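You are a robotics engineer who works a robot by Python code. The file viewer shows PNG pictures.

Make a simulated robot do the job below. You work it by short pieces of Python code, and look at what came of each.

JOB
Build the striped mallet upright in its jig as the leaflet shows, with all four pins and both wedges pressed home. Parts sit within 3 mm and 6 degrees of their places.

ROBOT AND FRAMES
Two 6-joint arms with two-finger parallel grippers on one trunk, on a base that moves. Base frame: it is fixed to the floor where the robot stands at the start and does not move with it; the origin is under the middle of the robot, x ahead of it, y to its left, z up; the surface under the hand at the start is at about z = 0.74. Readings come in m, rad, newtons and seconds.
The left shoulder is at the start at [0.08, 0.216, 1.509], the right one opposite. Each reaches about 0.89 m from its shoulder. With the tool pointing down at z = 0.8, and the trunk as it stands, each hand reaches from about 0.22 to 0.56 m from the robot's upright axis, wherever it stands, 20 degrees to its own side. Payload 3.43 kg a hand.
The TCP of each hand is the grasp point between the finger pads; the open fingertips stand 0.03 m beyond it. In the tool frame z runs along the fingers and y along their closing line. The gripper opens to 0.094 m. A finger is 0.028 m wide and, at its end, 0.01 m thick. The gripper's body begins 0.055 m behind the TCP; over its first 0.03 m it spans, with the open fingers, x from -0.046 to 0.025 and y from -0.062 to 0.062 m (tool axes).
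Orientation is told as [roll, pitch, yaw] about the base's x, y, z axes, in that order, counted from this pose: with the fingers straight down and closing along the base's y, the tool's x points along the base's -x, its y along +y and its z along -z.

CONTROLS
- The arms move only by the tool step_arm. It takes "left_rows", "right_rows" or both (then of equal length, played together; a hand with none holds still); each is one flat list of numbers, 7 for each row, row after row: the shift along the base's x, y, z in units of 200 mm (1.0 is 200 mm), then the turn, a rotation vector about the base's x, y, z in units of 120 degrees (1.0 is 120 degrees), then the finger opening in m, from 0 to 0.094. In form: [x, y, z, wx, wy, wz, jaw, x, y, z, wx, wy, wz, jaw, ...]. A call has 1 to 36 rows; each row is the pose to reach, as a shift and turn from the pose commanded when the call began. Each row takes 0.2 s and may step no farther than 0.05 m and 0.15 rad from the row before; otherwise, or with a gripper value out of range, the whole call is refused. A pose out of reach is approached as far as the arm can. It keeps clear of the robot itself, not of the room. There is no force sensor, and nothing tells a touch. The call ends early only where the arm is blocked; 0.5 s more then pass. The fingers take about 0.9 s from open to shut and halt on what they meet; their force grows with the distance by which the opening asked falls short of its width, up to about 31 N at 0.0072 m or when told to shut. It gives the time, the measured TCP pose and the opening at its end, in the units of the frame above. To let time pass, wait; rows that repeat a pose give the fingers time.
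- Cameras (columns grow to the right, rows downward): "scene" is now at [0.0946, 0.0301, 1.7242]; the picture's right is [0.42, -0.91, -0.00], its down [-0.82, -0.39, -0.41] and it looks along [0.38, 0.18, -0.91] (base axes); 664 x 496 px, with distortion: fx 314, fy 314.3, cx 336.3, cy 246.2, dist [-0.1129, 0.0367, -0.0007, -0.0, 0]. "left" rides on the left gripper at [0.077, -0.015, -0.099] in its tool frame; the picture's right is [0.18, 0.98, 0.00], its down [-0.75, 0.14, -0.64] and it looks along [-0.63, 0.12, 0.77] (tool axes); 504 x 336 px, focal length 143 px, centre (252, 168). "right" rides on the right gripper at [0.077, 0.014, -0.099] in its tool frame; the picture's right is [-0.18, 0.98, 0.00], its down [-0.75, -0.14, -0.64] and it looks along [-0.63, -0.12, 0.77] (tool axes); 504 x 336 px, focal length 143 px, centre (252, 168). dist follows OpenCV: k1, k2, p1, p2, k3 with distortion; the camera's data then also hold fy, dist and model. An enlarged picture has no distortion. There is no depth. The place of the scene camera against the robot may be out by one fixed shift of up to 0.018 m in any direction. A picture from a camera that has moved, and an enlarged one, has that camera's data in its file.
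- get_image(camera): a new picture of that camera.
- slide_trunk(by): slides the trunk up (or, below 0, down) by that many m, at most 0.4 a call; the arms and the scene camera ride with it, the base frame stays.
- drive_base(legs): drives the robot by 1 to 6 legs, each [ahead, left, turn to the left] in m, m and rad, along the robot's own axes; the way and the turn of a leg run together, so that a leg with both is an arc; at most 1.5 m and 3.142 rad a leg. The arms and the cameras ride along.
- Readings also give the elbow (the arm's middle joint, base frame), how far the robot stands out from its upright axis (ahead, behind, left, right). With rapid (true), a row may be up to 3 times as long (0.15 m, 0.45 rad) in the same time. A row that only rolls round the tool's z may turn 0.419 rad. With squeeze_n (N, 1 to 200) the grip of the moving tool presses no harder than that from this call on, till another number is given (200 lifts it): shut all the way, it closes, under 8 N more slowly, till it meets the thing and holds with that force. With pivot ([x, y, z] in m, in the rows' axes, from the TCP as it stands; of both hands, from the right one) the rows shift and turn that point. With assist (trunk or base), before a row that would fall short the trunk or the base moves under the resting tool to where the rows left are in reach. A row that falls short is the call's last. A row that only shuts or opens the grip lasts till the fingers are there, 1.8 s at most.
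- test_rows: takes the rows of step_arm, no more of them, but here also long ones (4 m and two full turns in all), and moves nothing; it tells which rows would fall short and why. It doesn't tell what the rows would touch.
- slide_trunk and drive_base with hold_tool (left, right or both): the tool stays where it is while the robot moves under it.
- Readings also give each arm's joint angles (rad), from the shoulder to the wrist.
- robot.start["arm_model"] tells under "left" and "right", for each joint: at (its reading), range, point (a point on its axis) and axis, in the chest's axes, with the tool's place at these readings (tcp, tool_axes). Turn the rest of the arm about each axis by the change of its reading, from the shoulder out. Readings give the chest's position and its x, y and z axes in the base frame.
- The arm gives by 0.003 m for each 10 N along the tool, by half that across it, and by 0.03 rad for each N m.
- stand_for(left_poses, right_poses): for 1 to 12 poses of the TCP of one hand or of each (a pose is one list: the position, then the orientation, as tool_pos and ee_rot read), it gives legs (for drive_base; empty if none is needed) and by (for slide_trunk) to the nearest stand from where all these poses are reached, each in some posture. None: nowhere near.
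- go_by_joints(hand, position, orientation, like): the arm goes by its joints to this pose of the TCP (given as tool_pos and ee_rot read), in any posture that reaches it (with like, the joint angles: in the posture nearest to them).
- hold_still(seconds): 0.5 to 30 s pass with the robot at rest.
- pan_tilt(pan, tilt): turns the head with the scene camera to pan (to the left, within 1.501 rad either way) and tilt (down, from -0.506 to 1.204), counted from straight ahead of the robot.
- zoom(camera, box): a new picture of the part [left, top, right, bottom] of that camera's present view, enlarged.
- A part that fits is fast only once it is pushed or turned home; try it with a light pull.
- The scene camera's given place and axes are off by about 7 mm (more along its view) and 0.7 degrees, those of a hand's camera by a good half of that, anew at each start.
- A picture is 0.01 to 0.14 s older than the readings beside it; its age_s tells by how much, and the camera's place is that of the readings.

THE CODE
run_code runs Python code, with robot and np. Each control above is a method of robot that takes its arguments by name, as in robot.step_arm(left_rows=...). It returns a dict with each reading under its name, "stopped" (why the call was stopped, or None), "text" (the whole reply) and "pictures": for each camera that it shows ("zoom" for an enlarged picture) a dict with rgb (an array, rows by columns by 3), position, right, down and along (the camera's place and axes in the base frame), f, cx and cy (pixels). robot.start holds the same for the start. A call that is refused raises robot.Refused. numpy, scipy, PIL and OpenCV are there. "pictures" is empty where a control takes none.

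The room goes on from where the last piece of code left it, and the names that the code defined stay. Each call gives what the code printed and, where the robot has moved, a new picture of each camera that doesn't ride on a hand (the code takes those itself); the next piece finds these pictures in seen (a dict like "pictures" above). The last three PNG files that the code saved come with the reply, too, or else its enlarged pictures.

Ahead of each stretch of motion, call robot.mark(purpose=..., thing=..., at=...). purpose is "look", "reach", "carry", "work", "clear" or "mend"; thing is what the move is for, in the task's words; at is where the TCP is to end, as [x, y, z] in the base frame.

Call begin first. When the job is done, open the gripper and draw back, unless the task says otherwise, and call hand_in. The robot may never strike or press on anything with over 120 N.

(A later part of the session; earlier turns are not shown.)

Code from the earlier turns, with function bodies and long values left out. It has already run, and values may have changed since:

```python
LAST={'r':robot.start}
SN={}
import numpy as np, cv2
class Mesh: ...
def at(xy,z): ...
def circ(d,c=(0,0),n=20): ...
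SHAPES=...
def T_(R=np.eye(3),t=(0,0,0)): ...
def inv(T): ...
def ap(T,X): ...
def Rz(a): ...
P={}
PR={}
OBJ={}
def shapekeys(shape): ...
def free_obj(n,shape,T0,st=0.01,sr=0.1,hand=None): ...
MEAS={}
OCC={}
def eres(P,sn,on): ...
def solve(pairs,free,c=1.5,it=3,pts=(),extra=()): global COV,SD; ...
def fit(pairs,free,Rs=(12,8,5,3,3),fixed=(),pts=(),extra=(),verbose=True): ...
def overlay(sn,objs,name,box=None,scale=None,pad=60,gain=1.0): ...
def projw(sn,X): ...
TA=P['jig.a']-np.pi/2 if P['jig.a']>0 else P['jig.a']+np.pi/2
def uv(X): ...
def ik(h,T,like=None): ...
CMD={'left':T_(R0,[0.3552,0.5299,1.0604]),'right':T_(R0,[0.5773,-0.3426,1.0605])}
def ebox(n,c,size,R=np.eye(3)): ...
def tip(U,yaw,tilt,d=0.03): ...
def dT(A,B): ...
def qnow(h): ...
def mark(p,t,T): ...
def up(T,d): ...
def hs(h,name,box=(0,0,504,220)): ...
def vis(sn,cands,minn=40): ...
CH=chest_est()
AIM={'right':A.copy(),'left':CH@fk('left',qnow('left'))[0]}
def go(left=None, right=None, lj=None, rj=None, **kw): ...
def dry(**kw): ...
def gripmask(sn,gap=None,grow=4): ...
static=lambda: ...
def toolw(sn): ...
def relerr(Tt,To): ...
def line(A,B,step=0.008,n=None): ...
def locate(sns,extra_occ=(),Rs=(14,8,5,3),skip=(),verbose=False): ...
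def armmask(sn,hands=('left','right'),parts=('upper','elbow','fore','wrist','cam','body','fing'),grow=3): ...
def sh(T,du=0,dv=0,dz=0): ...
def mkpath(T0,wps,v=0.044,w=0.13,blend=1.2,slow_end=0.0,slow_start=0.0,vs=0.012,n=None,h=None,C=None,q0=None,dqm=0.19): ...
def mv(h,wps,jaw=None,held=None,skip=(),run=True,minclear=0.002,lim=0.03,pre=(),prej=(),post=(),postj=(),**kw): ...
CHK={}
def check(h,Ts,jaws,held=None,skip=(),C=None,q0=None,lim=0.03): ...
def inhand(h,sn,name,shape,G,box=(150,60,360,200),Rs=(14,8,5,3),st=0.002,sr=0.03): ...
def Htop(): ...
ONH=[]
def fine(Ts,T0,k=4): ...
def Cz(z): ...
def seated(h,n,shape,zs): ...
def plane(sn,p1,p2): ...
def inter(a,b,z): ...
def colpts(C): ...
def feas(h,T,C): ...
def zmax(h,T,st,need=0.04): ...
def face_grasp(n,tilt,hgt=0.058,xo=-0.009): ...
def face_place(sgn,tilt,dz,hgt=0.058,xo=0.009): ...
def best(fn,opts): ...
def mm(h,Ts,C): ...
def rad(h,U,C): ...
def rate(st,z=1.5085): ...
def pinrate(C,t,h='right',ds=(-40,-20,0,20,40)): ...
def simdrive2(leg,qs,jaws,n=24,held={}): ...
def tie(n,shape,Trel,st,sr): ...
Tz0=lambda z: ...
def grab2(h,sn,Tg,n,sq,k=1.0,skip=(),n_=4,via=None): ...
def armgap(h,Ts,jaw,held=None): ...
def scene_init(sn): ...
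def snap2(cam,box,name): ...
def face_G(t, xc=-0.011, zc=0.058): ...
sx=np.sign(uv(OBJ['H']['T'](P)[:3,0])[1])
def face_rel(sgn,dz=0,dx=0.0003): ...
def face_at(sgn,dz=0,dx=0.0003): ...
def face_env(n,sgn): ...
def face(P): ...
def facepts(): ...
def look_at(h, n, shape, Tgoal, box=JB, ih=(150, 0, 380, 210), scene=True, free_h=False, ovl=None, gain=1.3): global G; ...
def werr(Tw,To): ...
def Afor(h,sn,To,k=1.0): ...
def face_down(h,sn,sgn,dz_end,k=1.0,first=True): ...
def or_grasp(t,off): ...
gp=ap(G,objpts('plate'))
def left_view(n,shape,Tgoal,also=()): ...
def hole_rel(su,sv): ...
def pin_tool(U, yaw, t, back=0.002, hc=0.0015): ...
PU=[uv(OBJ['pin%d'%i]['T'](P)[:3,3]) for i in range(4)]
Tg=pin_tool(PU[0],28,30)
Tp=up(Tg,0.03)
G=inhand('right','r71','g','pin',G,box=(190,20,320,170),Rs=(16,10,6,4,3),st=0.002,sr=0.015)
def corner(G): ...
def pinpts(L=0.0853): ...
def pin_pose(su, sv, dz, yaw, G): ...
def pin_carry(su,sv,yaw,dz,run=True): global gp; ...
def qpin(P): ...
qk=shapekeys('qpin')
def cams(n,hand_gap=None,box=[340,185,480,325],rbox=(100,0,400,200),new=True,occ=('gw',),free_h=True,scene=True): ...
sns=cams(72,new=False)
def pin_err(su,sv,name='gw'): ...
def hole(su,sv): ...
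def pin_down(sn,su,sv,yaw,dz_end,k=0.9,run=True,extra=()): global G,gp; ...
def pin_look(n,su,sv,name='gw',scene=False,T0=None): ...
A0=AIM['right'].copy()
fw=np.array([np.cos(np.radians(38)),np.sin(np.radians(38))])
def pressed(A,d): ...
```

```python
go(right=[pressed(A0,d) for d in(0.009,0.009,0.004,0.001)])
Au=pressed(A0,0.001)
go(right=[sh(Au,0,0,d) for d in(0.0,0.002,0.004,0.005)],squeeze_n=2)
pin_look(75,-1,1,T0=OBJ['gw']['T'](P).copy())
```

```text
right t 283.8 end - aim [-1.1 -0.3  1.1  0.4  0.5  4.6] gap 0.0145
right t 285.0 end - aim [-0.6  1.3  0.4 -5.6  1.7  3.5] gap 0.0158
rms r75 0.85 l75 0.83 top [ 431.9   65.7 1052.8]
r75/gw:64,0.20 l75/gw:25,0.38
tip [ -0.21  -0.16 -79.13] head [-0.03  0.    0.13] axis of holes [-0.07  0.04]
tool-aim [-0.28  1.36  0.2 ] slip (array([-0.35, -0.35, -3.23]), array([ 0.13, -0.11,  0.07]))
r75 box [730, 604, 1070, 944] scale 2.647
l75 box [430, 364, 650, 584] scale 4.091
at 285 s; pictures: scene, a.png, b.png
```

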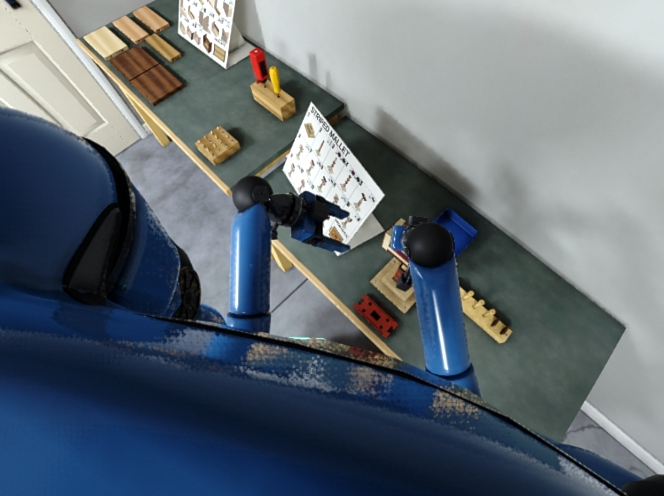

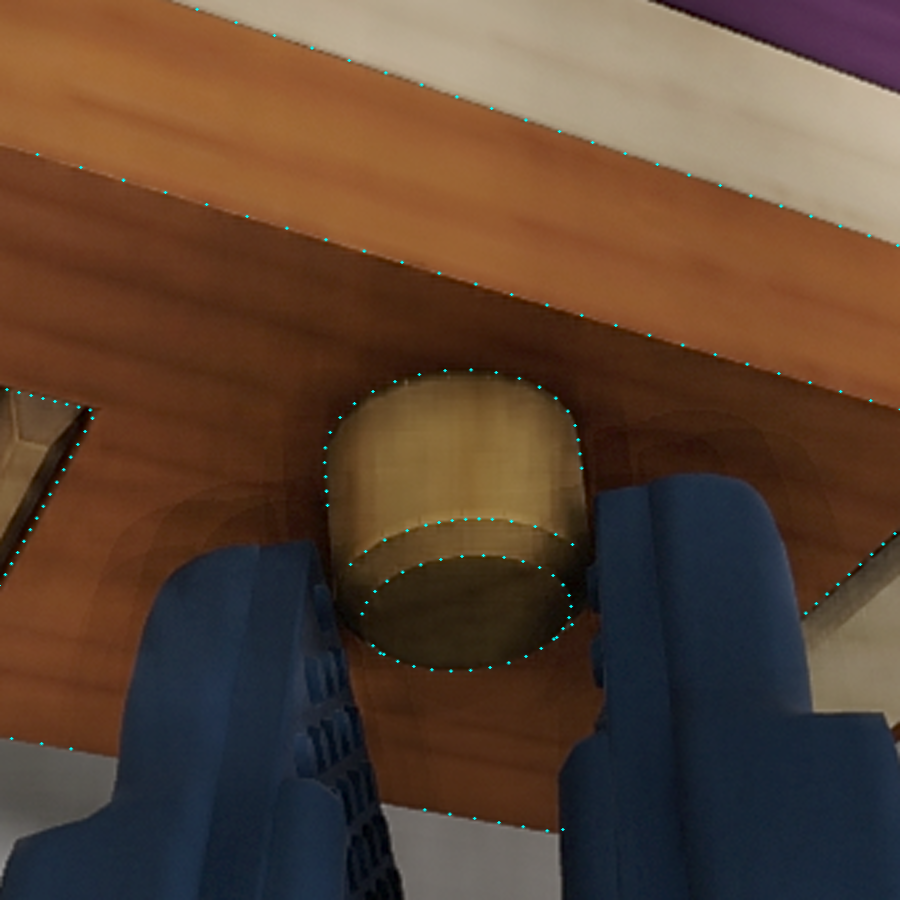

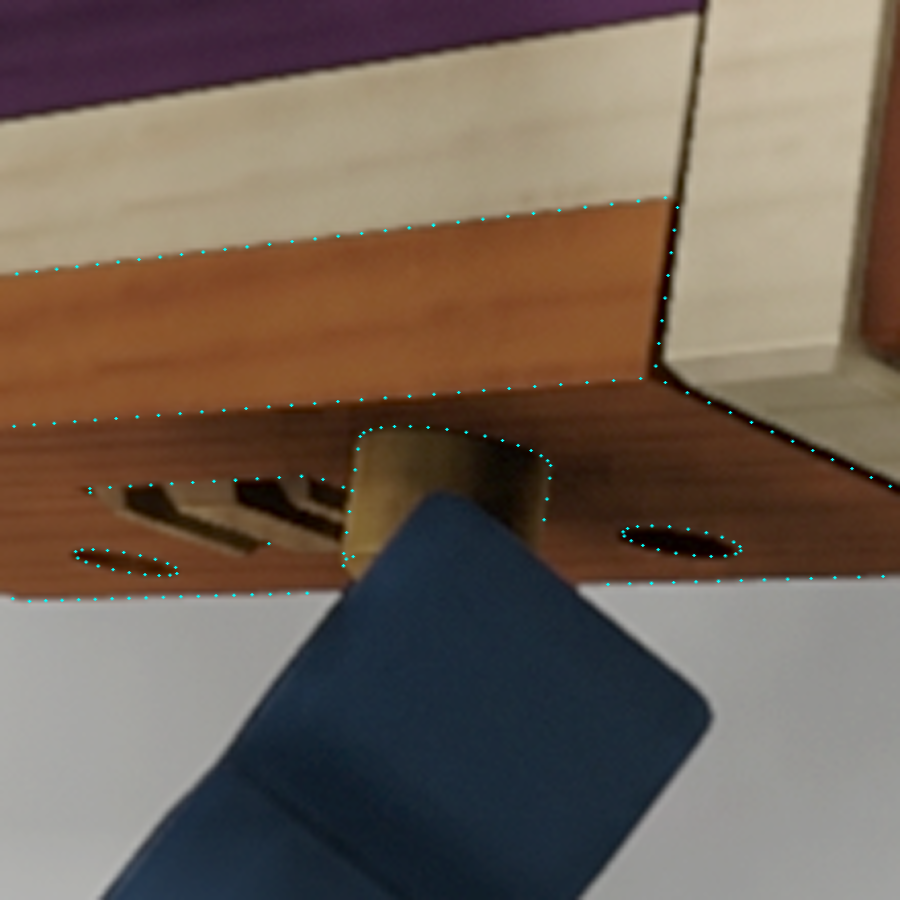

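```python
def pin_placed(name,su,sv):
    tie(name,'qpin',hole_rel(su,sv)@Tz0(0.0001),[0.0004,0.0004,0.0008],[0.004,0.004,0.001]); T=hole(su,sv); ebox(name,ap(T,[0,0,0.006]),[0.014,0.014,0.012],T[:3,:3])
def to_pin(i,yaw,label,prev,run=True):
    global Tg,Tp
    Tg=pin_tool(PU[i],yaw,30,hc=0.0025); Tp=up(Tg,0.028); A=AIM['right']; a=uv(A[:3,3]+A[:3,2]*0.03)
    b1=sh(A,0.003,-0.002,0.02); q1=ik('right',inv(CH)@b1,qnow('right'))[0]
    wps=[tip([0.495,min(a[1]-0.04,0.02),1.095],35,30),tip([0.548,PU[i][1]+0.012,1.0],yaw+2,30),sh(Tp,0.003,0,0.03),Tp]
    R1=mkpath(b1,wps,h='right',q0=q1,slow_end=0.012)
    ok=check('right',fine(R1,b1,3),[0.028]*200,q0=q1,lim=0.04) and CHK['min']>0.008
    if not run: return
    assert ok
    mark('clear',prev,b1); mv('right',[b1],pre=[A],prej=[0.028],minclear=0.0)
    mark('reach',label,Tg); assert dry(right=R1); go(right=R1)
pin_placed('P1',-1,1)
for n in['pin1','pin2','pin3']:
    T=OBJ[n]['T'](P); ebox(n,ap(T,[0,0,-0.02]),[0.016,0.016,0.064],Rz(TA))
to_pin(1,25,'second pin','first pin')
hs('right','r76'); locate(['r76'],['H']+ONH); print('tool',uv(dT(toolw('r76'),Tp)[:3]),dT(toolw('r76'),Tp)[3:])
overlay('r76',['rack','pin1','pin2','pin3','wed0','wed1'],'a.png',gain=1.2)
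```

```text
right 36 rows; margin 0.34 j0 @0 dq 0.04 Dmax 0.528 qend [ 0.07 -0.16  1.6   0.09 -0.92 -0.18] | fing-P1:15@0 fing-pin1:19@35 fing-pin2:21@35 fing-fR:22@15 fing-tenon:24@0 fing-head:25@12 fing-fL:34@0
right 3 rows; margin 0.32 j0 @0 dq 0.03 Dmax 0.408 qend [-0.64  0.02  2.13 -0.17 -1.66  0.3 ] | fing-P1:4@0 fing-tenon:4@0 fing-head:6@0 fing-fL:15@0
every row is in reach
right t 286.4 end - aim [-0.4  0.1  0.5 -3.1  0.7  4.8] gap 0.0277
every row is in reach
right t 289.2 end - aim [-1.2  1.5  1.9 -0.2  2.9  2.1] gap 0.0277
r76 jit [ 0.2056 -0.1324 -0.4396 -0.4211 -0.0254  0.5567] n 1194
tool [-0.7858  1.4256  2.2   ] [1.2 3.2 2.5]
r76 box [40, 0, 1910, 783] scale 0.749
at 289 s; pictures: scene, a.png
```

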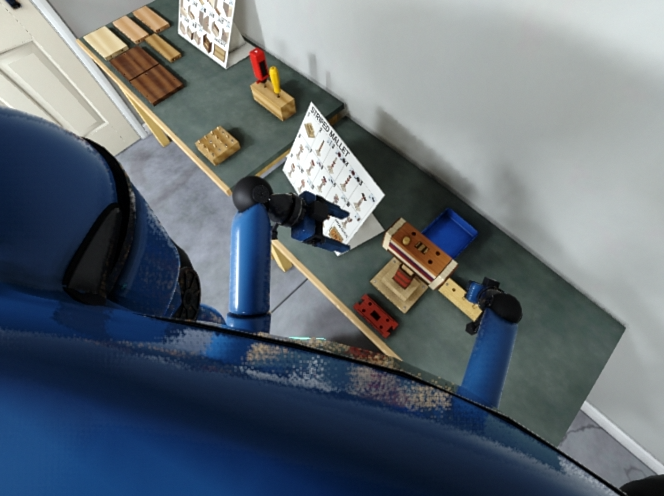

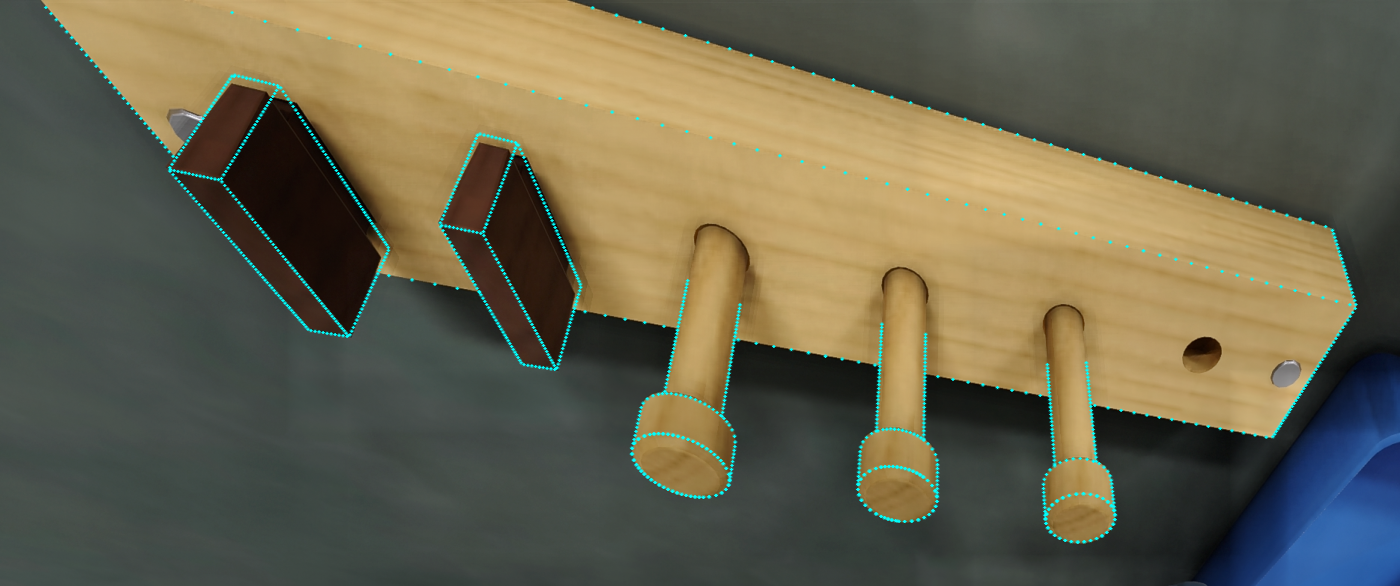

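```python
def pin_fetch(i,sn,n,su,sv,yaw,label):
    global G
    G=grab2('right',sn,Tg,'pin%d'%i,31,k=0.7)
    assert 0.0135<LAST['r']['right_finger_gap']<0.0155
    G=inhand('right','r%d'%n,'g','qpin',G,box=(190,20,320,170),Rs=(16,10,6,4,3),st=0.002,sr=0.003); corner(G)
    mark('carry',label,pin_pose(su,sv,0,yaw,G)@inv(G))
    pin_carry(su,sv,yaw,0.0793+0.008)
    m=n+1; free_obj('gw','qpin',CMD['right']@G,0.003,0.03); sns=cams(m)
    free_obj('gw','qpin',toolw('r%d'%m)@G,0.002,0.02)
    fit([(sn,'gw') for sn in sns],lambda k:k.startswith('gw.'),Rs=(18,12,8,5,3,3)); pin_err(su,sv); print('tool-aim',uv(dT(toolw('r%d'%m),AIM['right'])[:3]).round(2))
    for sn,f,d in(('r%d'%m,'a.png',330),('l%d'%m,'b.png',200)):
        c=projw(sn,ap(OBJ['gw']['T'](P),[0,0,-0.05])).ravel().astype(int); overlay(sn,['gw','pl6']+[o for o in ONH if o[0]=='P'],f,gain=1.4,box=[max(0,c[0]-d),max(0,c[1]-d),c[0]+d,c[1]+d],scale=450/d)
pinpts.__defaults__=(0.0793,)
pin_fetch(1,'r76',77,1,1,38,'second pin')
```

```text
right 3 rows; margin 0.58 j2 @0 dq 0.05 Dmax 0.553 qend [ 0.07 -0.13  1.48  0.1  -0.83 -0.19] | fing-pin2:6@2
every row is in reach
right t 290.9 end - aim [-0.5  0.5  1.6 -2.5 -2.3  4.1] gap 0.0149
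r77/g:123,0.53
in hand (array([ 0.64,  0.68, -0.93]), array([0.19, 0.11, 0.  ]))
low corner: ahead -2.9 side -0.1 up 3.4
right 60 rows; margin 0.13 j5 @51 dq 0.03 Dmax 0.552 qend [-0.58  0.16  2.19 -0.14 -1.84  0.2 ] | held-head:8@59 fing-pin2:9@0 held-P1:18@59 held-tenon:18@58 held-pin2:22@0 held-fL:28@59
every row is in reach
gap to the other arm 0.147
[22, 24, 25, 25, 40, 79, 91, 80, 71, 59, 46, 31, 21, 16, 8]
right t 294.4 end - aim [-0.4 -0.1  3.1 -1.4  0.9  2. ] gap 0.0149
rms r78 1.03 l78 0.76 s78 0.70 top [ 433.    65.2 1053. ]
r78/gw:142,0.19 l78/gw:93,0.28 s78/gw:13,0.08
tip [-2.23 -0.74 10.81] head [-1.65 -0.14 90.07] axis of holes [0.18 0.11]
tool-aim [-0.44 -0.06  2.6 ]
r78 box [551, 226, 1211, 886] scale 1.364
l78 box [379, 403, 779, 803] scale 2.250
at 294 s; pictures: scene, a.png, b.png
```

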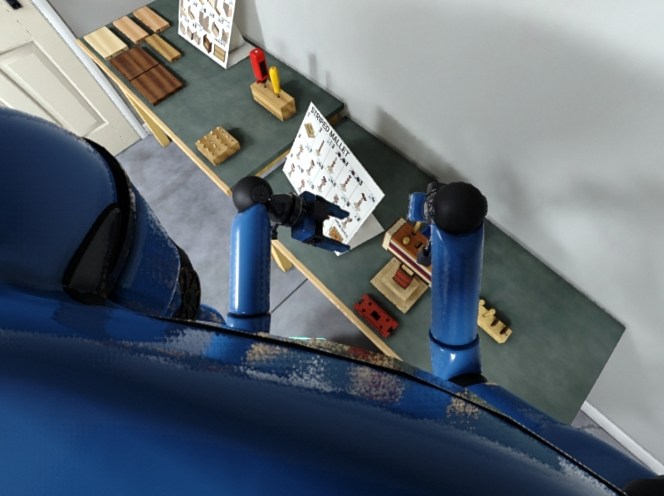

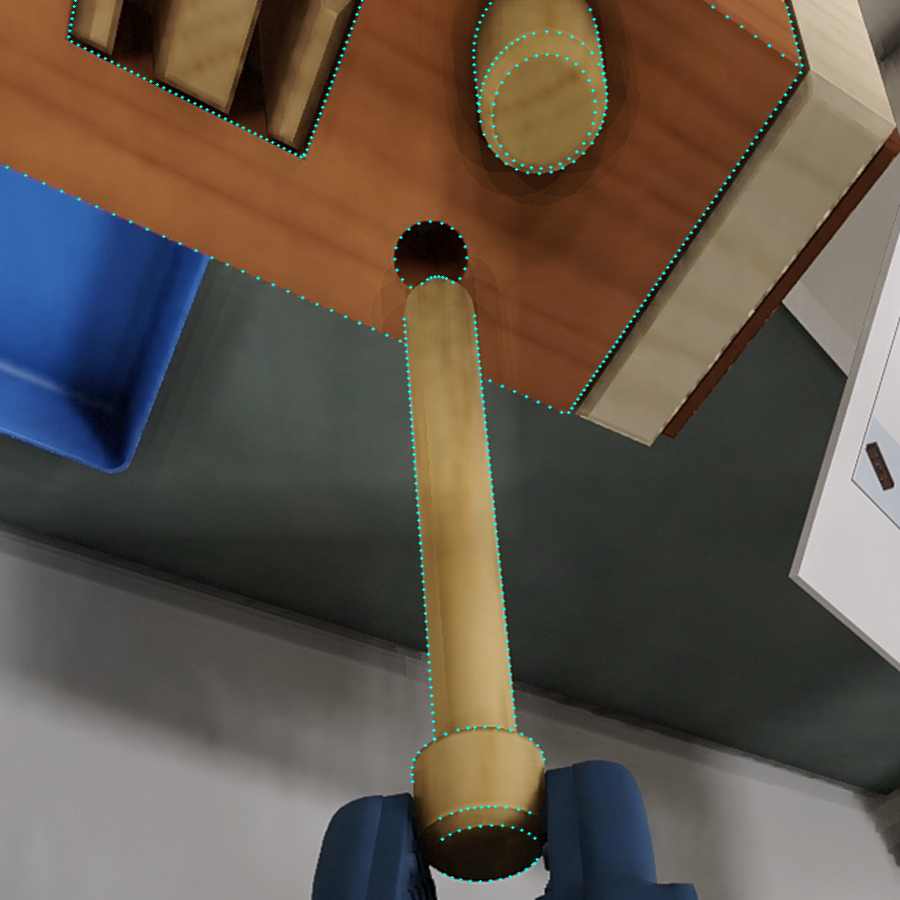

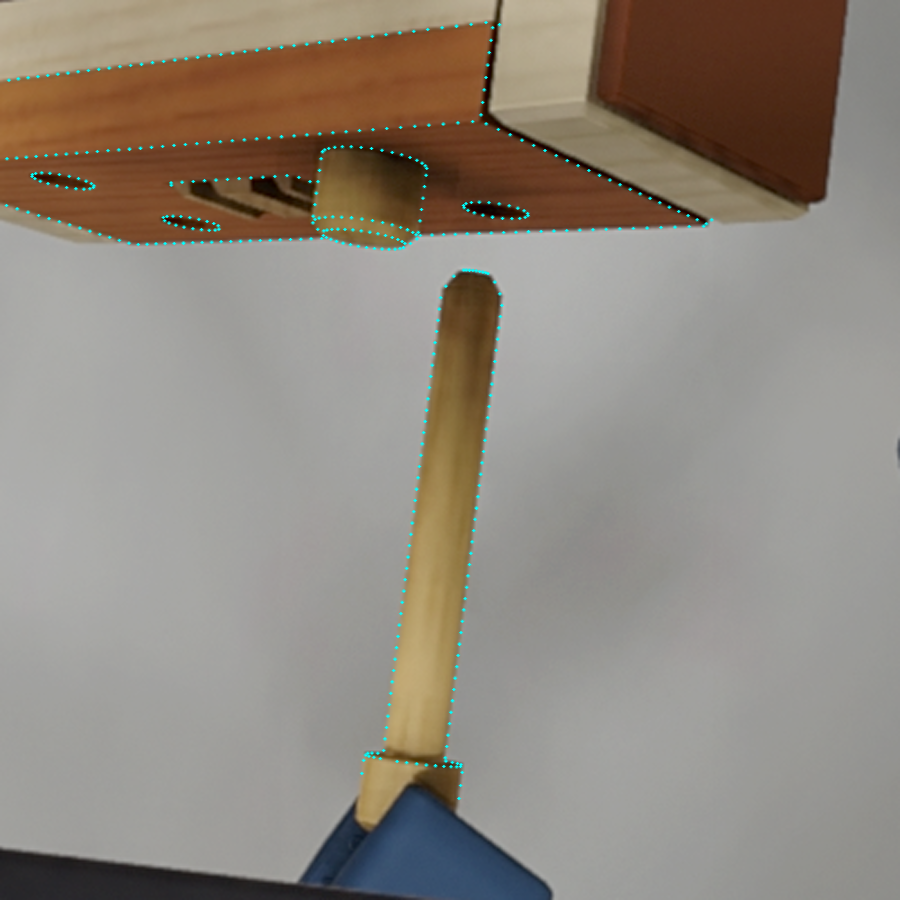

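```python
def pin_in(sn,su,sv,yaw,label,press=0.008,k=0.9):
    global G,gp,A0,fw
    G=inv(toolw(sn))@OBJ['gw']['T'](P); gp=ap(G,pinpts(0.0793)); L=P['qL']
    Af=lambda dz:Afor('right',sn,pin_pose(su,sv,dz,yaw,G),k)
    Ts=line(AIM['right'],Af(L+0.003),n=2); Ts+=line(Ts[-1],Af(L-0.009),0.004)
    Ts+=mkpath(Ts[-1],[Af(0.007)],v=0.018,slow_end=0.004,vs=0.005,h='right')
    A0=Af(0.0); fw=np.array([np.cos(np.radians(yaw)),np.sin(np.radians(yaw))])
    ok=check('right',Ts+[Af(0.0)],[0.0145]*99,gp,[('held','head'),('held','tenon')]) and dry(right=Ts+[pressed(A0,press)])
    assert ok and CHK['min']>-0.0005; go(right=Ts)
    mark('work',label,A0)
    go(right=[Af(0.003),pressed(A0,0.001),pressed(A0,0.004),pressed(A0,0.0065),pressed(A0,press)])
pin_in('r78',1,1,38,'second pin')
pin_look(79,1,1)
```

```text
right 13 rows; margin 0.18 j5 @0 dq 0.05 Dmax 0.424 qend [-0.58  0.03  2.03 -0.14 -1.54  0.24] | fing-head:1@12 fing-P1:6@12 fing-tenon:13@12 held-shaft:14@12 fing-fL:14@12 held-P1:17@12 held-fL:24@12
every row is in reach
right t 297.0 end - aim [-0.1  0.   5.5  5.9 -4.9  0.6] gap 0.0149
Traceback (most recent call last):
  File "code169", line 13, in <module>
    pin_in('r78',1,1,38,'second pin')
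    ~~~~~~^^^^^^^^^^^^^^^^^^^^^^^^^^^
  File "code169", line 12, in pin_in
    go(right=[Af(0.003),pressed(A0,0.001),pressed(A0,0.004),pressed(A0,0.0065),pressed(A0,press)])
    ~~^^^^^^^^^^^^^^^^^^^^^^^^^^^^^^^^^^^^^^^^^^^^^^^^^^^^^^^^^^^^^^^^^^^^^^^^^^^^^^^^^^^^^^^^^^^^
  File "code34", line 22, in go
    r=robot.step_arm(**{h+'_rows':rows_for(h,Ts[a:a+36],js[a:a+36],AIM[h]) for h,(Ts,js) in pl.items()},**kw)
Refused: row 1 steps farther than a row can; nothing moved
at 297 s; pictures: scene
```

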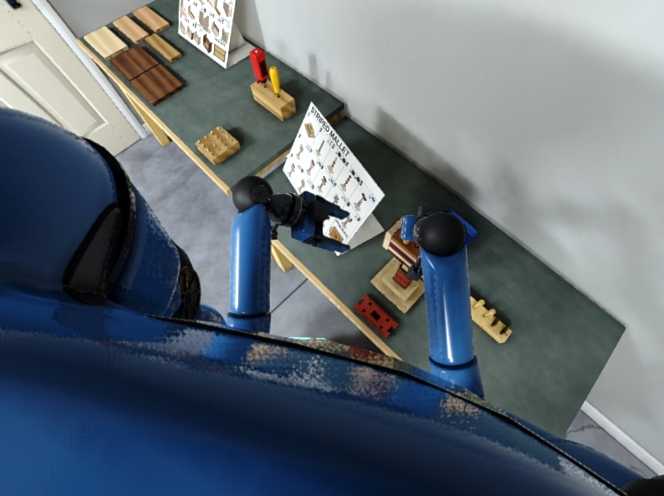

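```python
pin_look(79,1,1); print(uv(dT(AIM['right'],A0)[:3]))
```

```text
rms r79 0.95 l79 0.78 top [ 433.7   65.4 1053.1]
r79/gw:55,0.20 l79/gw:24,0.36
tip [ -0.33   0.2  -69.5 ] head [-0.81 -0.17  9.76] axis of holes [0.48 0.38]
tool-aim [-0.57  0.19  4.6 ] slip (array([-0.38, -0.3 ,  0.36]), array([ 0.03, -0.11, -0.01]))
r79 box [731, 618, 1071, 958] scale 2.647
l79 box [485, 412, 705, 632] scale 4.091
[0. 0. 7.]
at 297 s; pictures: a.png, b.png
```

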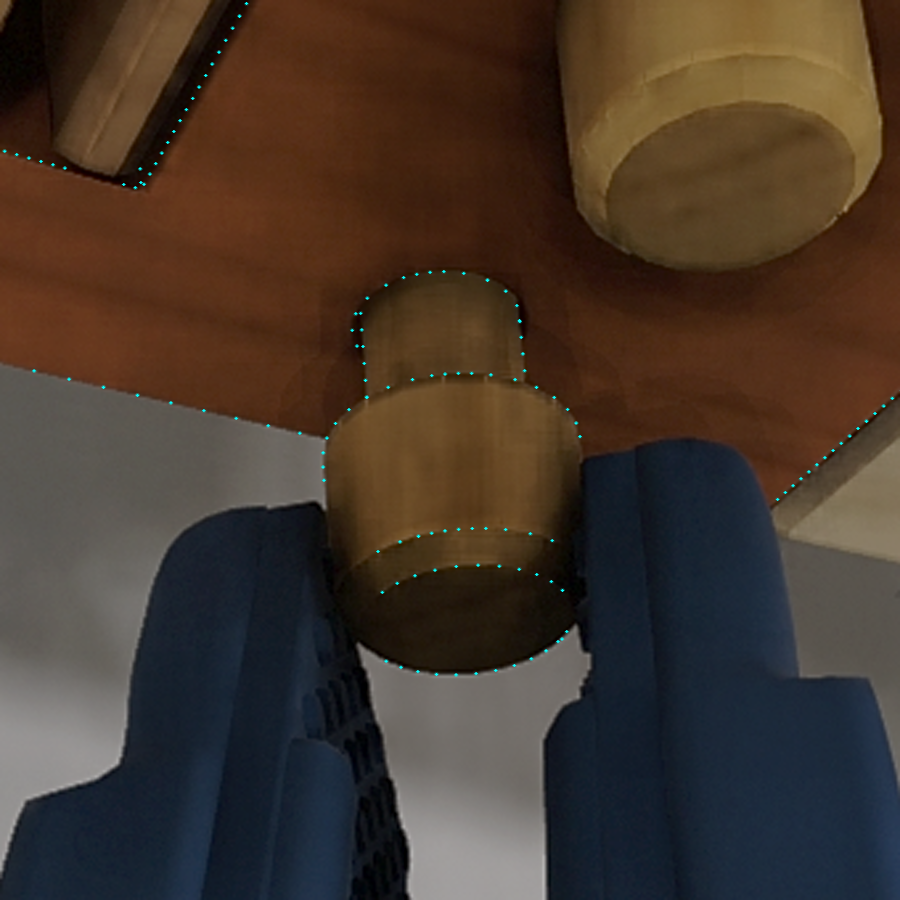

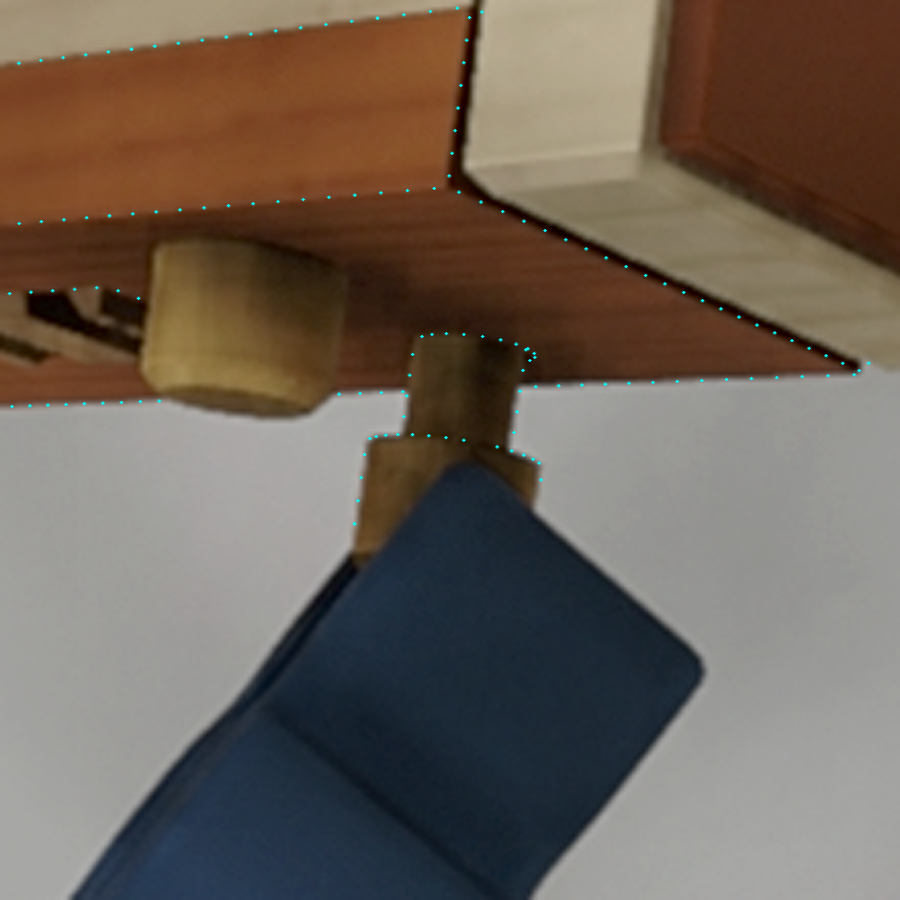

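```python
def press_rows(press): return [sh(A0,0,0,0.003),pressed(A0,0.001),pressed(A0,0.004),pressed(A0,0.0065),pressed(A0,press)]
go(right=press_rows(0.0075))
pin_look(80,1,1)
```

```text
right t 298.1 end - aim [-0.5  1.1  9.4 10.3 -8.4 -1.4] gap 0.0148
rms r80 0.97 l80 0.78 top [ 434.5   67.1 1053. ]
r80/gw:46,0.36 l80/gw:16,0.88
tip [  0.09   0.76 -79.46] head [-0.45  0.42 -0.2 ] axis of holes [0.95 0.98]
tool-aim [-0.98  1.49  8.6 ] slip (array([-0.23, -0.25,  0.34]), array([-0.12,  0.16, -0.  ]))
r80 box [730, 618, 1070, 958] scale 2.647
l80 box [497, 384, 717, 604] scale 4.091
at 298 s; pictures: scene, a.png, b.png
```

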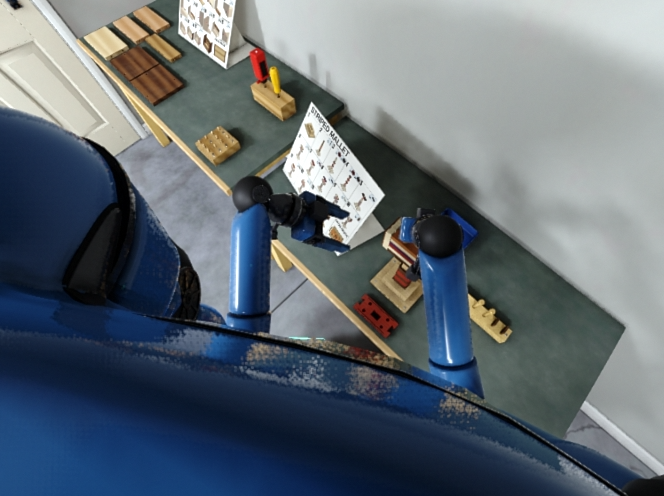

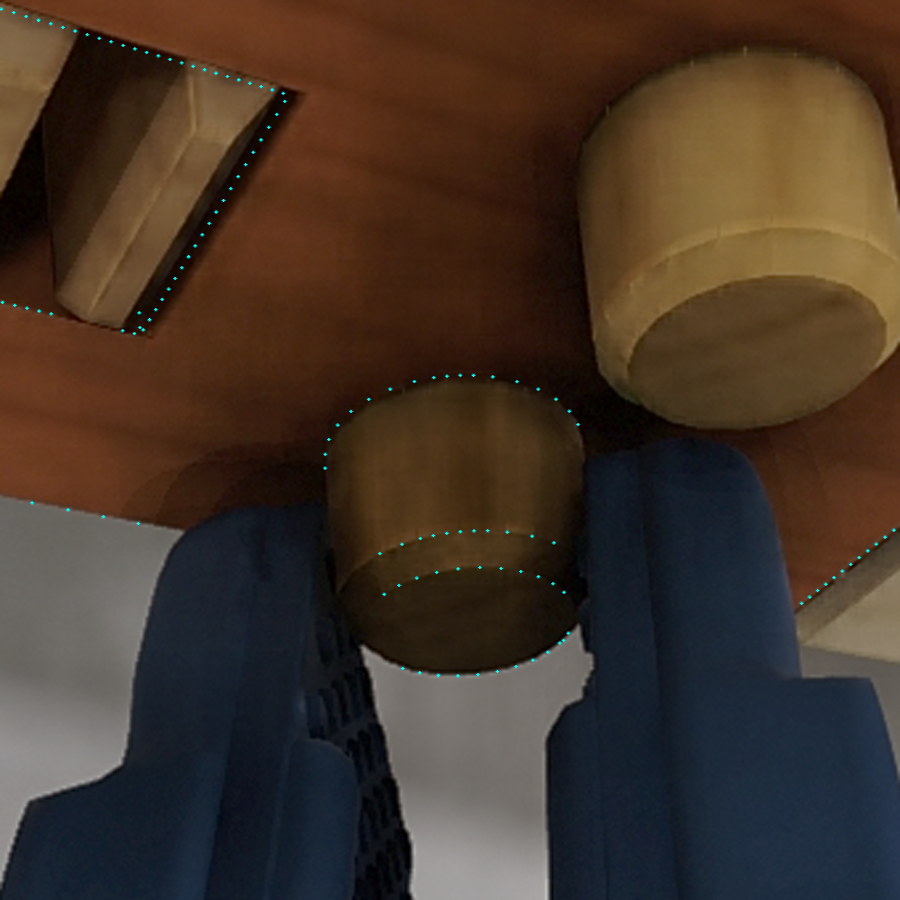

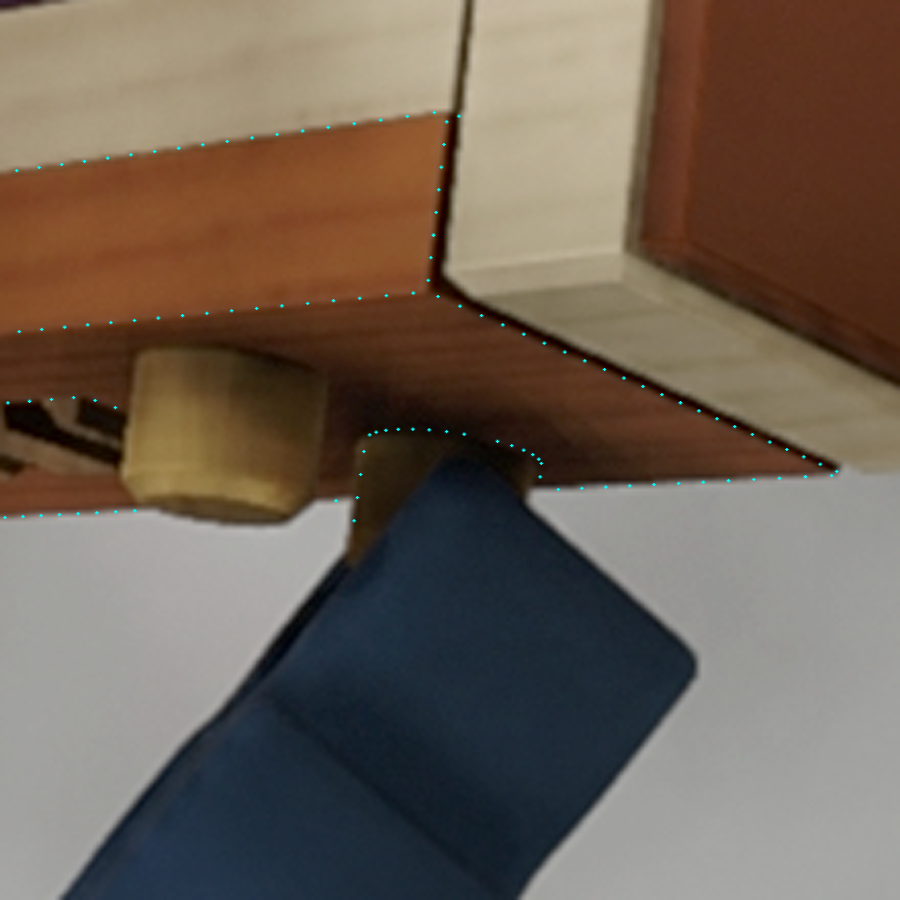

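```python
def pull(n,su,sv):
    go(right=[pressed(A0,0.004),pressed(A0,0.0005)])
    Au=AIM['right'].copy()
    go(right=[sh(Au,0,0,d) for d in(0.0005,0.002,0.004,0.005)],squeeze_n=2)
    pin_look(n,su,sv,T0=hole(su,sv)@T_(Rz(0),[0,0,0]))
pull(81,1,1)
```

```text
right t 299.0 end - aim [-0.7  0.2  2.9  3.2 -5.1 -0.4] gap 0.0148
right t 300.2 end - aim [-0.7  0.2 -0.1 -1.3 -1.  -1. ] gap 0.0157
rms r81 0.91 l81 0.84 top [ 433.4   65.8 1052.8]
r81/gw:59,0.33 l81/gw:19,0.51
tip [ -0.45   0.01 -79.  ] head [-0.75 -0.19  0.26] axis of holes [0.48 0.3 ]
tool-aim [-0.5  0.7 -0.3] slip (array([-0.32, -0.29, -1.99]), array([-0.1 , -0.38, 95.96]))
r81 box [730, 606, 1070, 946] scale 2.647
l81 box [487, 386, 707, 606] scale 4.091
at 300 s; pictures: scene, a.png, b.png
```

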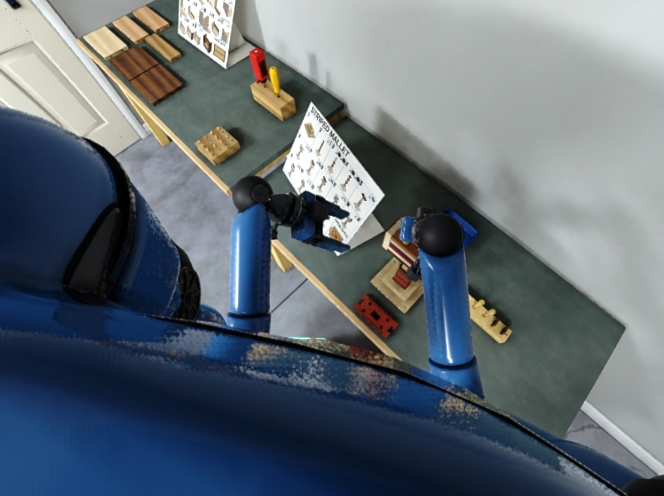

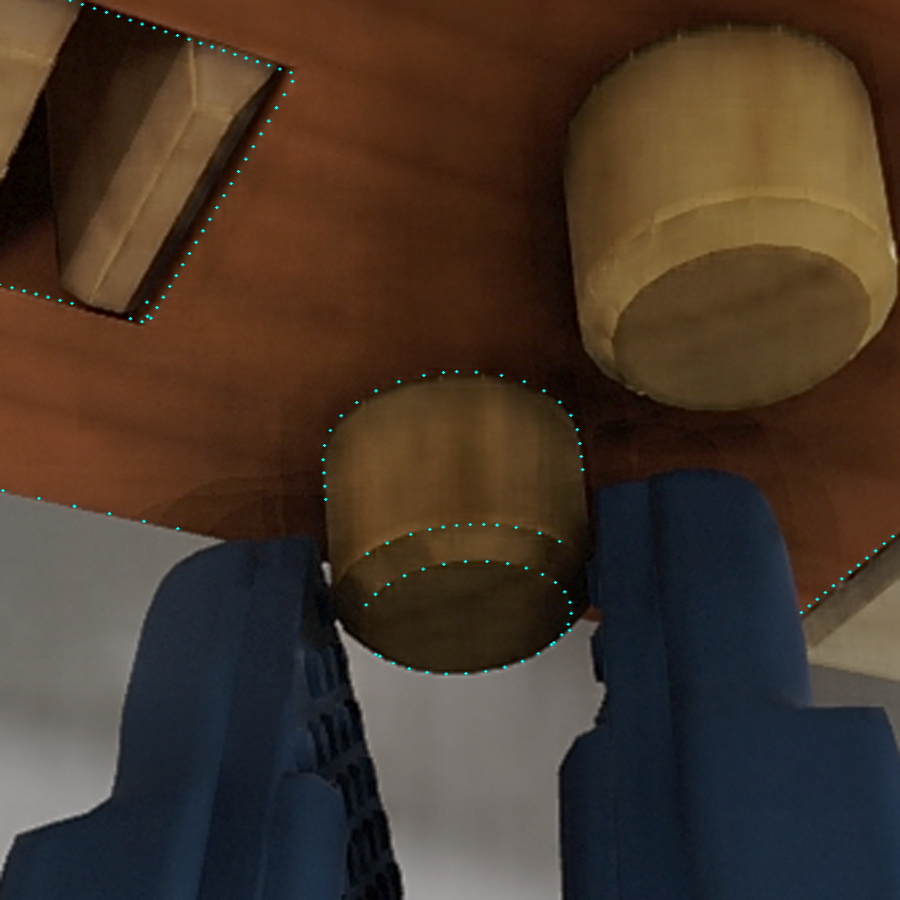

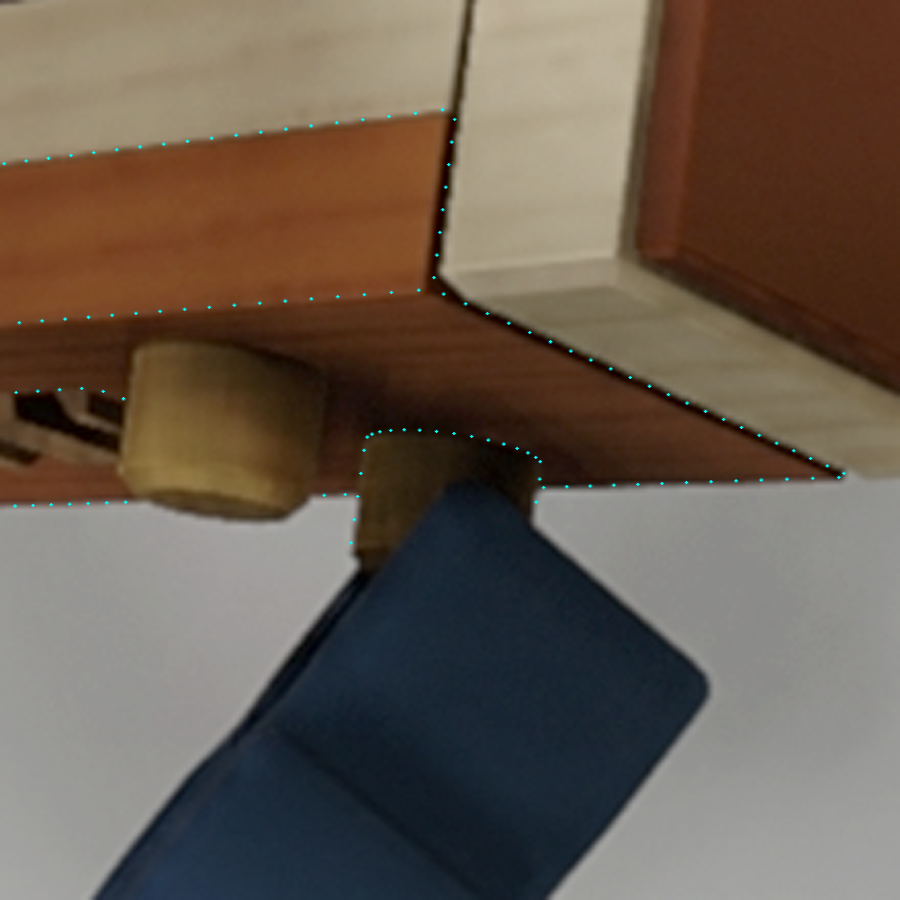

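```python
pin_placed('P2',1,1)
to_pin(2,18,'third pin','second pin')
hs('right','r82'); locate(['r82'],['H']+ONH); e=uv(dT(toolw('r82'),Tp)[:3]); print('tool',e,dT(toolw('r82'),Tp)[3:])
overlay('r82',['rack','pin2','pin3','wed0','wed1'],'c.png',gain=1.2)
assert np.abs(e).max()<4
pin_fetch(2,'r82',83,-1,-1,42,'third pin')
```

```text
right 36 rows; margin 0.36 j5 @8 dq 0.04 Dmax 0.522 qend [ 0.16 -0.19  1.62  0.07 -0.92 -0.14] | fing-P2:14@0 fing-pin2:19@35 fing-P1:19@0 fing-pin3:20@35 fing-fR:24@14 fing-head:26@0 fing-tenon:28@3
right 3 rows; margin 0.39 j5 @2 dq 0.03 Dmax 0.422 qend [-0.57  0.06  2.08 -0.13 -1.62  0.22] | fing-P2:4@0 fing-head:6@0 fing-P1:8@0 fing-fL:14@0 fing-tenon:15@0
every row is in reach
right t 301.4 end - aim [-0.5  0.4  2.9  1.3 -2.9 -2.7] gap 0.0278
every row is in reach
right t 304.2 end - aim [-0.8 -0.4  2.4  1.9 -0.5  1.8] gap 0.0278
r82 jit [-0.0338 -0.3755  0.1163  0.143  -1.0125  1.0868] n 1006
tool [-0.6633  0.2236  1.9   ] [ 2.6 -0.4  0.7]
r82 box [508, 20, 2118, 784] scale 0.870
right 3 rows; margin 0.45 j2 @0 dq 0.05 Dmax 0.548 qend [ 0.16 -0.16  1.51  0.08 -0.83 -0.15] | fing-pin3:7@2
every row is in reach
right t 305.8 end - aim [-0.2 -0.   0.9  0.1  0.8  2.3] gap 0.0143
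r83/g:112,0.39
in hand (array([ 0.65,  0.36, -0.78]), array([ 0.1 , -0.01, -0.  ]))
low corner: ahead -2.7 side 0.1 up 3.3
right 60 rows; margin 0.09 j5 @51 dq 0.04 Dmax 0.546 qend [-0.48 -0.02  2.42 -0.05 -1.88  0.08] | held-head:8@59 fing-pin3:10@0 held-tenon:17@59 held-fR:21@50 held-pin3:23@3
every row is in reach
gap to the other arm 0.175
[23, 25, 26, 26, 39, 77, 119, 114, 102, 79, 44, 23, 21, 15, 8]
right t 309.3 end - aim [0.  0.6 2.3 2.9 3.7 0.5] gap 0.0143
rms r84 0.99 l84 0.84 s84 0.76 top [ 432.9   65.4 1053. ]
r84/gw:139,0.08 l84/gw:88,0.28
tip [ 0.22  1.72 10.33] head [ 0.56  0.68 89.59] axis of holes [0.37 0.21]
tool-aim [0.54 0.35 2.1 ]
r84 box [553, 231, 1213, 891] scale 1.364
l84 box [195, 383, 595, 783] scale 2.250
at 309 s; pictures: scene, c.png, a.png, b.png
```

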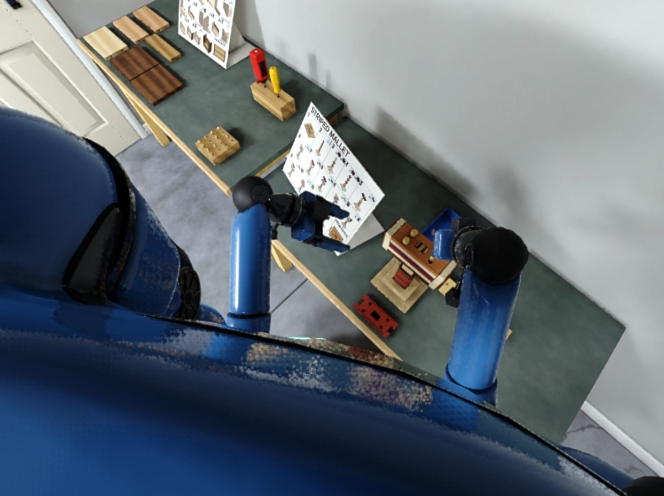

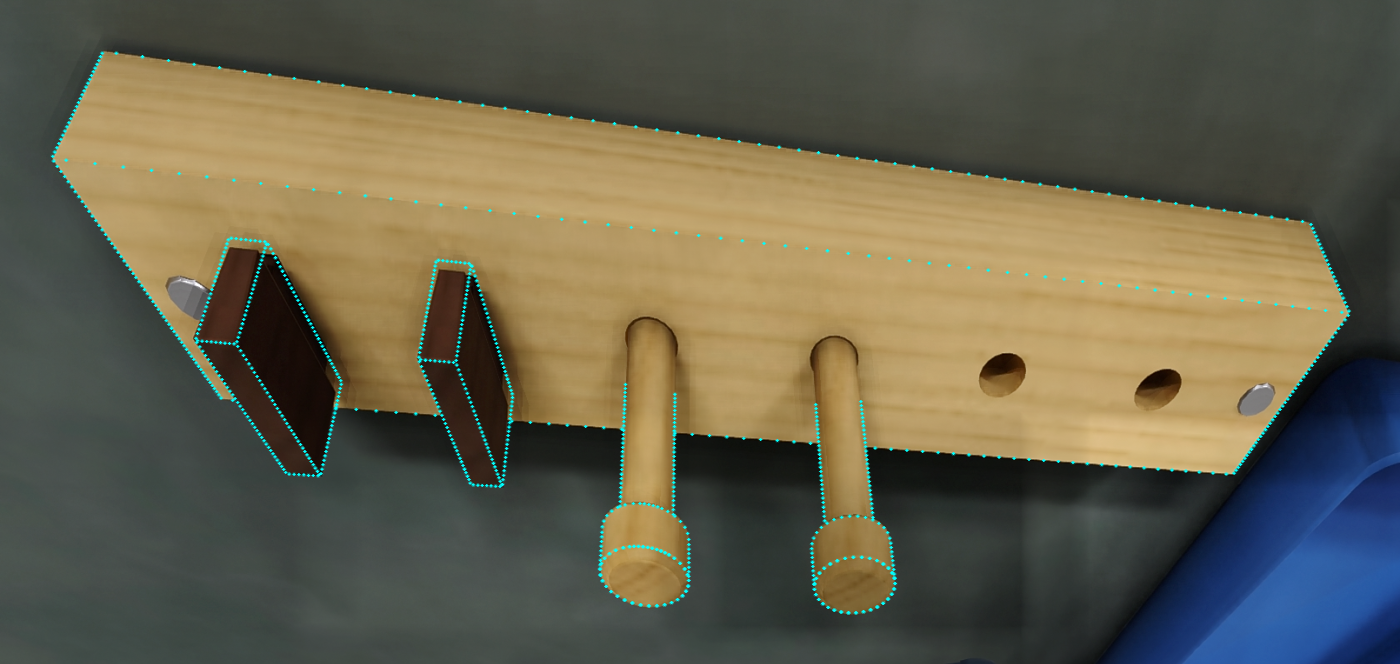

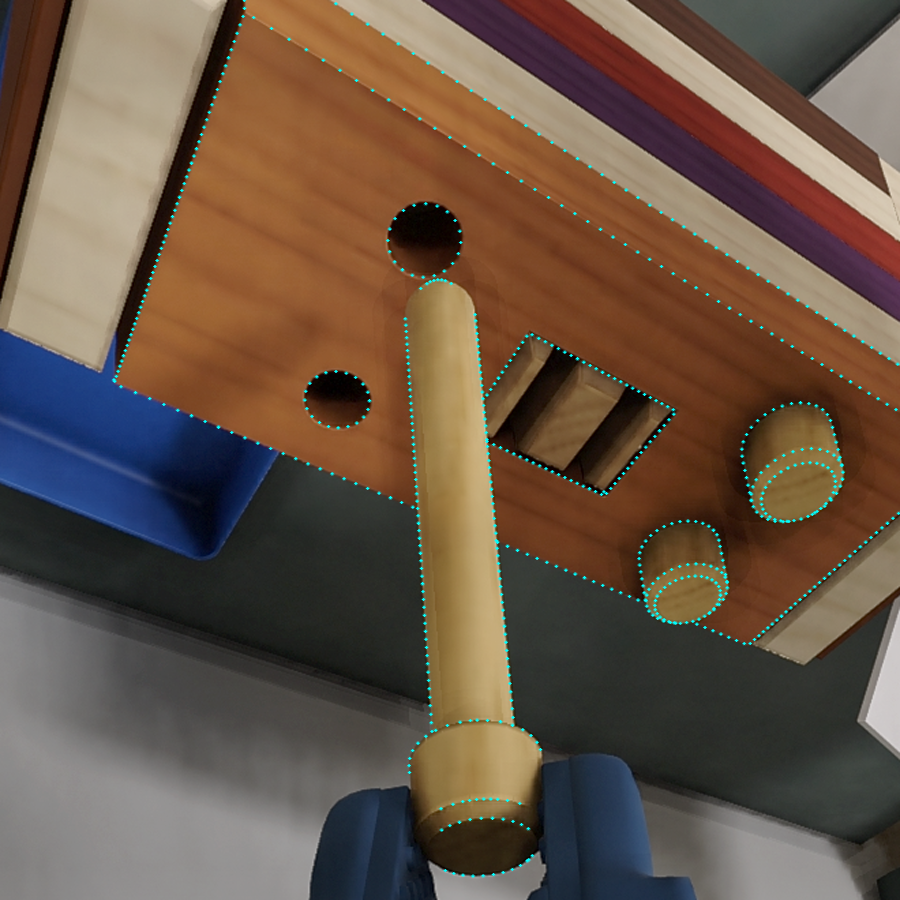

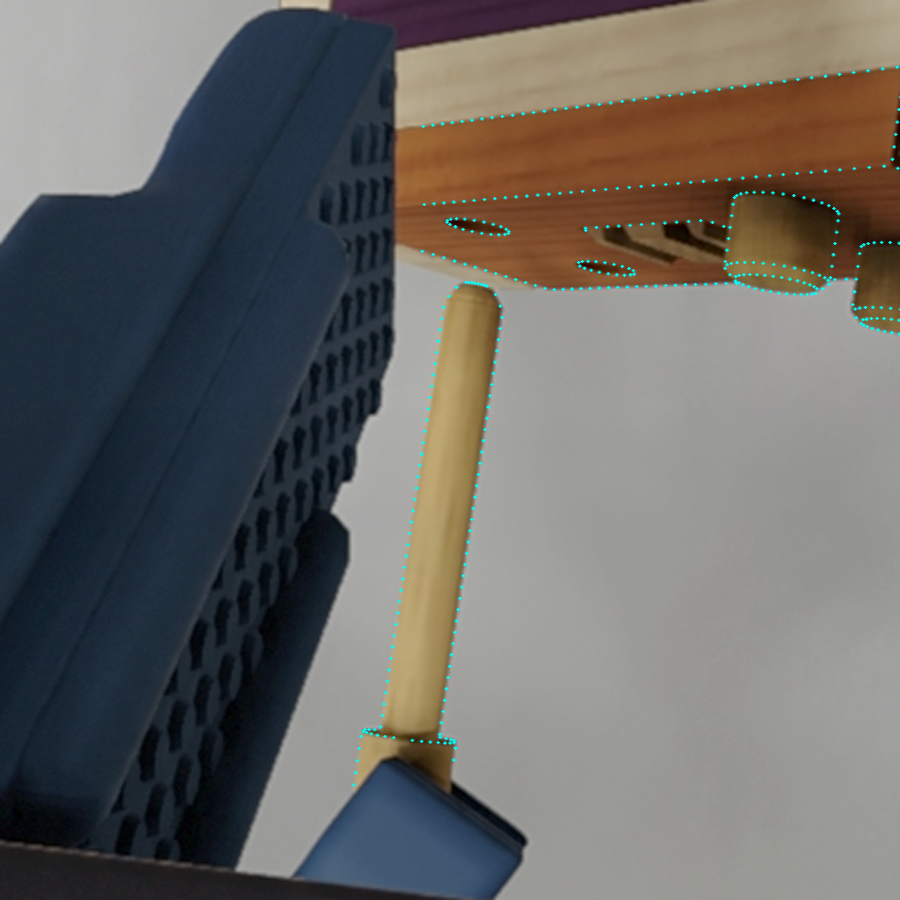

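```python
def pin_in(sn,su,sv,yaw,label,press=0.0078,k=0.9):
    global G,gp,A0,fw
    G=inv(toolw(sn))@OBJ['gw']['T'](P); gp=ap(G,pinpts(0.0793)); L=P['qL']
    Af=lambda dz:Afor('right',sn,pin_pose(su,sv,dz,yaw,G),k)
    Ts=line(AIM['right'],Af(L+0.003),n=2); Ts+=line(Ts[-1],Af(L-0.009),0.004)
    Ts+=mkpath(Ts[-1],[Af(0.010)],v=0.018,slow_end=0.004,vs=0.005,h='right')
    A0=Af(0.0); fw=np.array([np.cos(np.radians(yaw)),np.sin(np.radians(yaw))]); Pr=[sh(A0,0,0,0.0065)]+press_rows(press)
    ok=check('right',Ts+[A0],[0.0145]*99,gp,[('held','head'),('held','tenon')]) and dry(right=Ts+Pr)
    assert ok and CHK['min']>-0.0005; r=go(right=Ts)
    assert not r['stopped'] and abs(dT(CMD['right'],AIM['right'])[2])<6.5,'resists early'
    mark('work',label,A0); go(right=Pr)
pin_in('r84',-1,-1,42,'third pin')
pin_look(85,-1,-1)
```

```text
right 12 rows; margin 0.14 j5 @0 dq 0.06 Dmax 0.365 qend [-0.48 -0.17  2.24 -0.05 -1.56  0.08] | fing-head:1@11 fing-tenon:10@11 held-shaft:14@11 fing-fR:18@11 held-fR:25@11
every row is in reach
right t 311.9 end - aim [-0.8 -0.1  4.8  2.4 -3.8  0.2] gap 0.0143
right t 313.2 end - aim [-1.3  0.2  8.7  5.9 -6.7  1.8] gap 0.0143
rms r85 0.81 l85 0.90 top [ 432.6   65.5 1053. ]
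r85/gw:43,0.33 l85/gw:14,0.38
tip [  0.72   0.01 -79.47] head [ 0.21  0.26 -0.2 ] axis of holes [-0.09 -0.18]
tool-aim [-1.39 -0.06  8.5 ] slip (array([-0.29, -0.32,  0.42]), array([-0.18,  0.18,  0.  ]))
r85 box [730, 619, 1070, 959] scale 2.647
l85 box [301, 371, 521, 591] scale 4.091
at 313 s; pictures: scene, a.png, b.png
```

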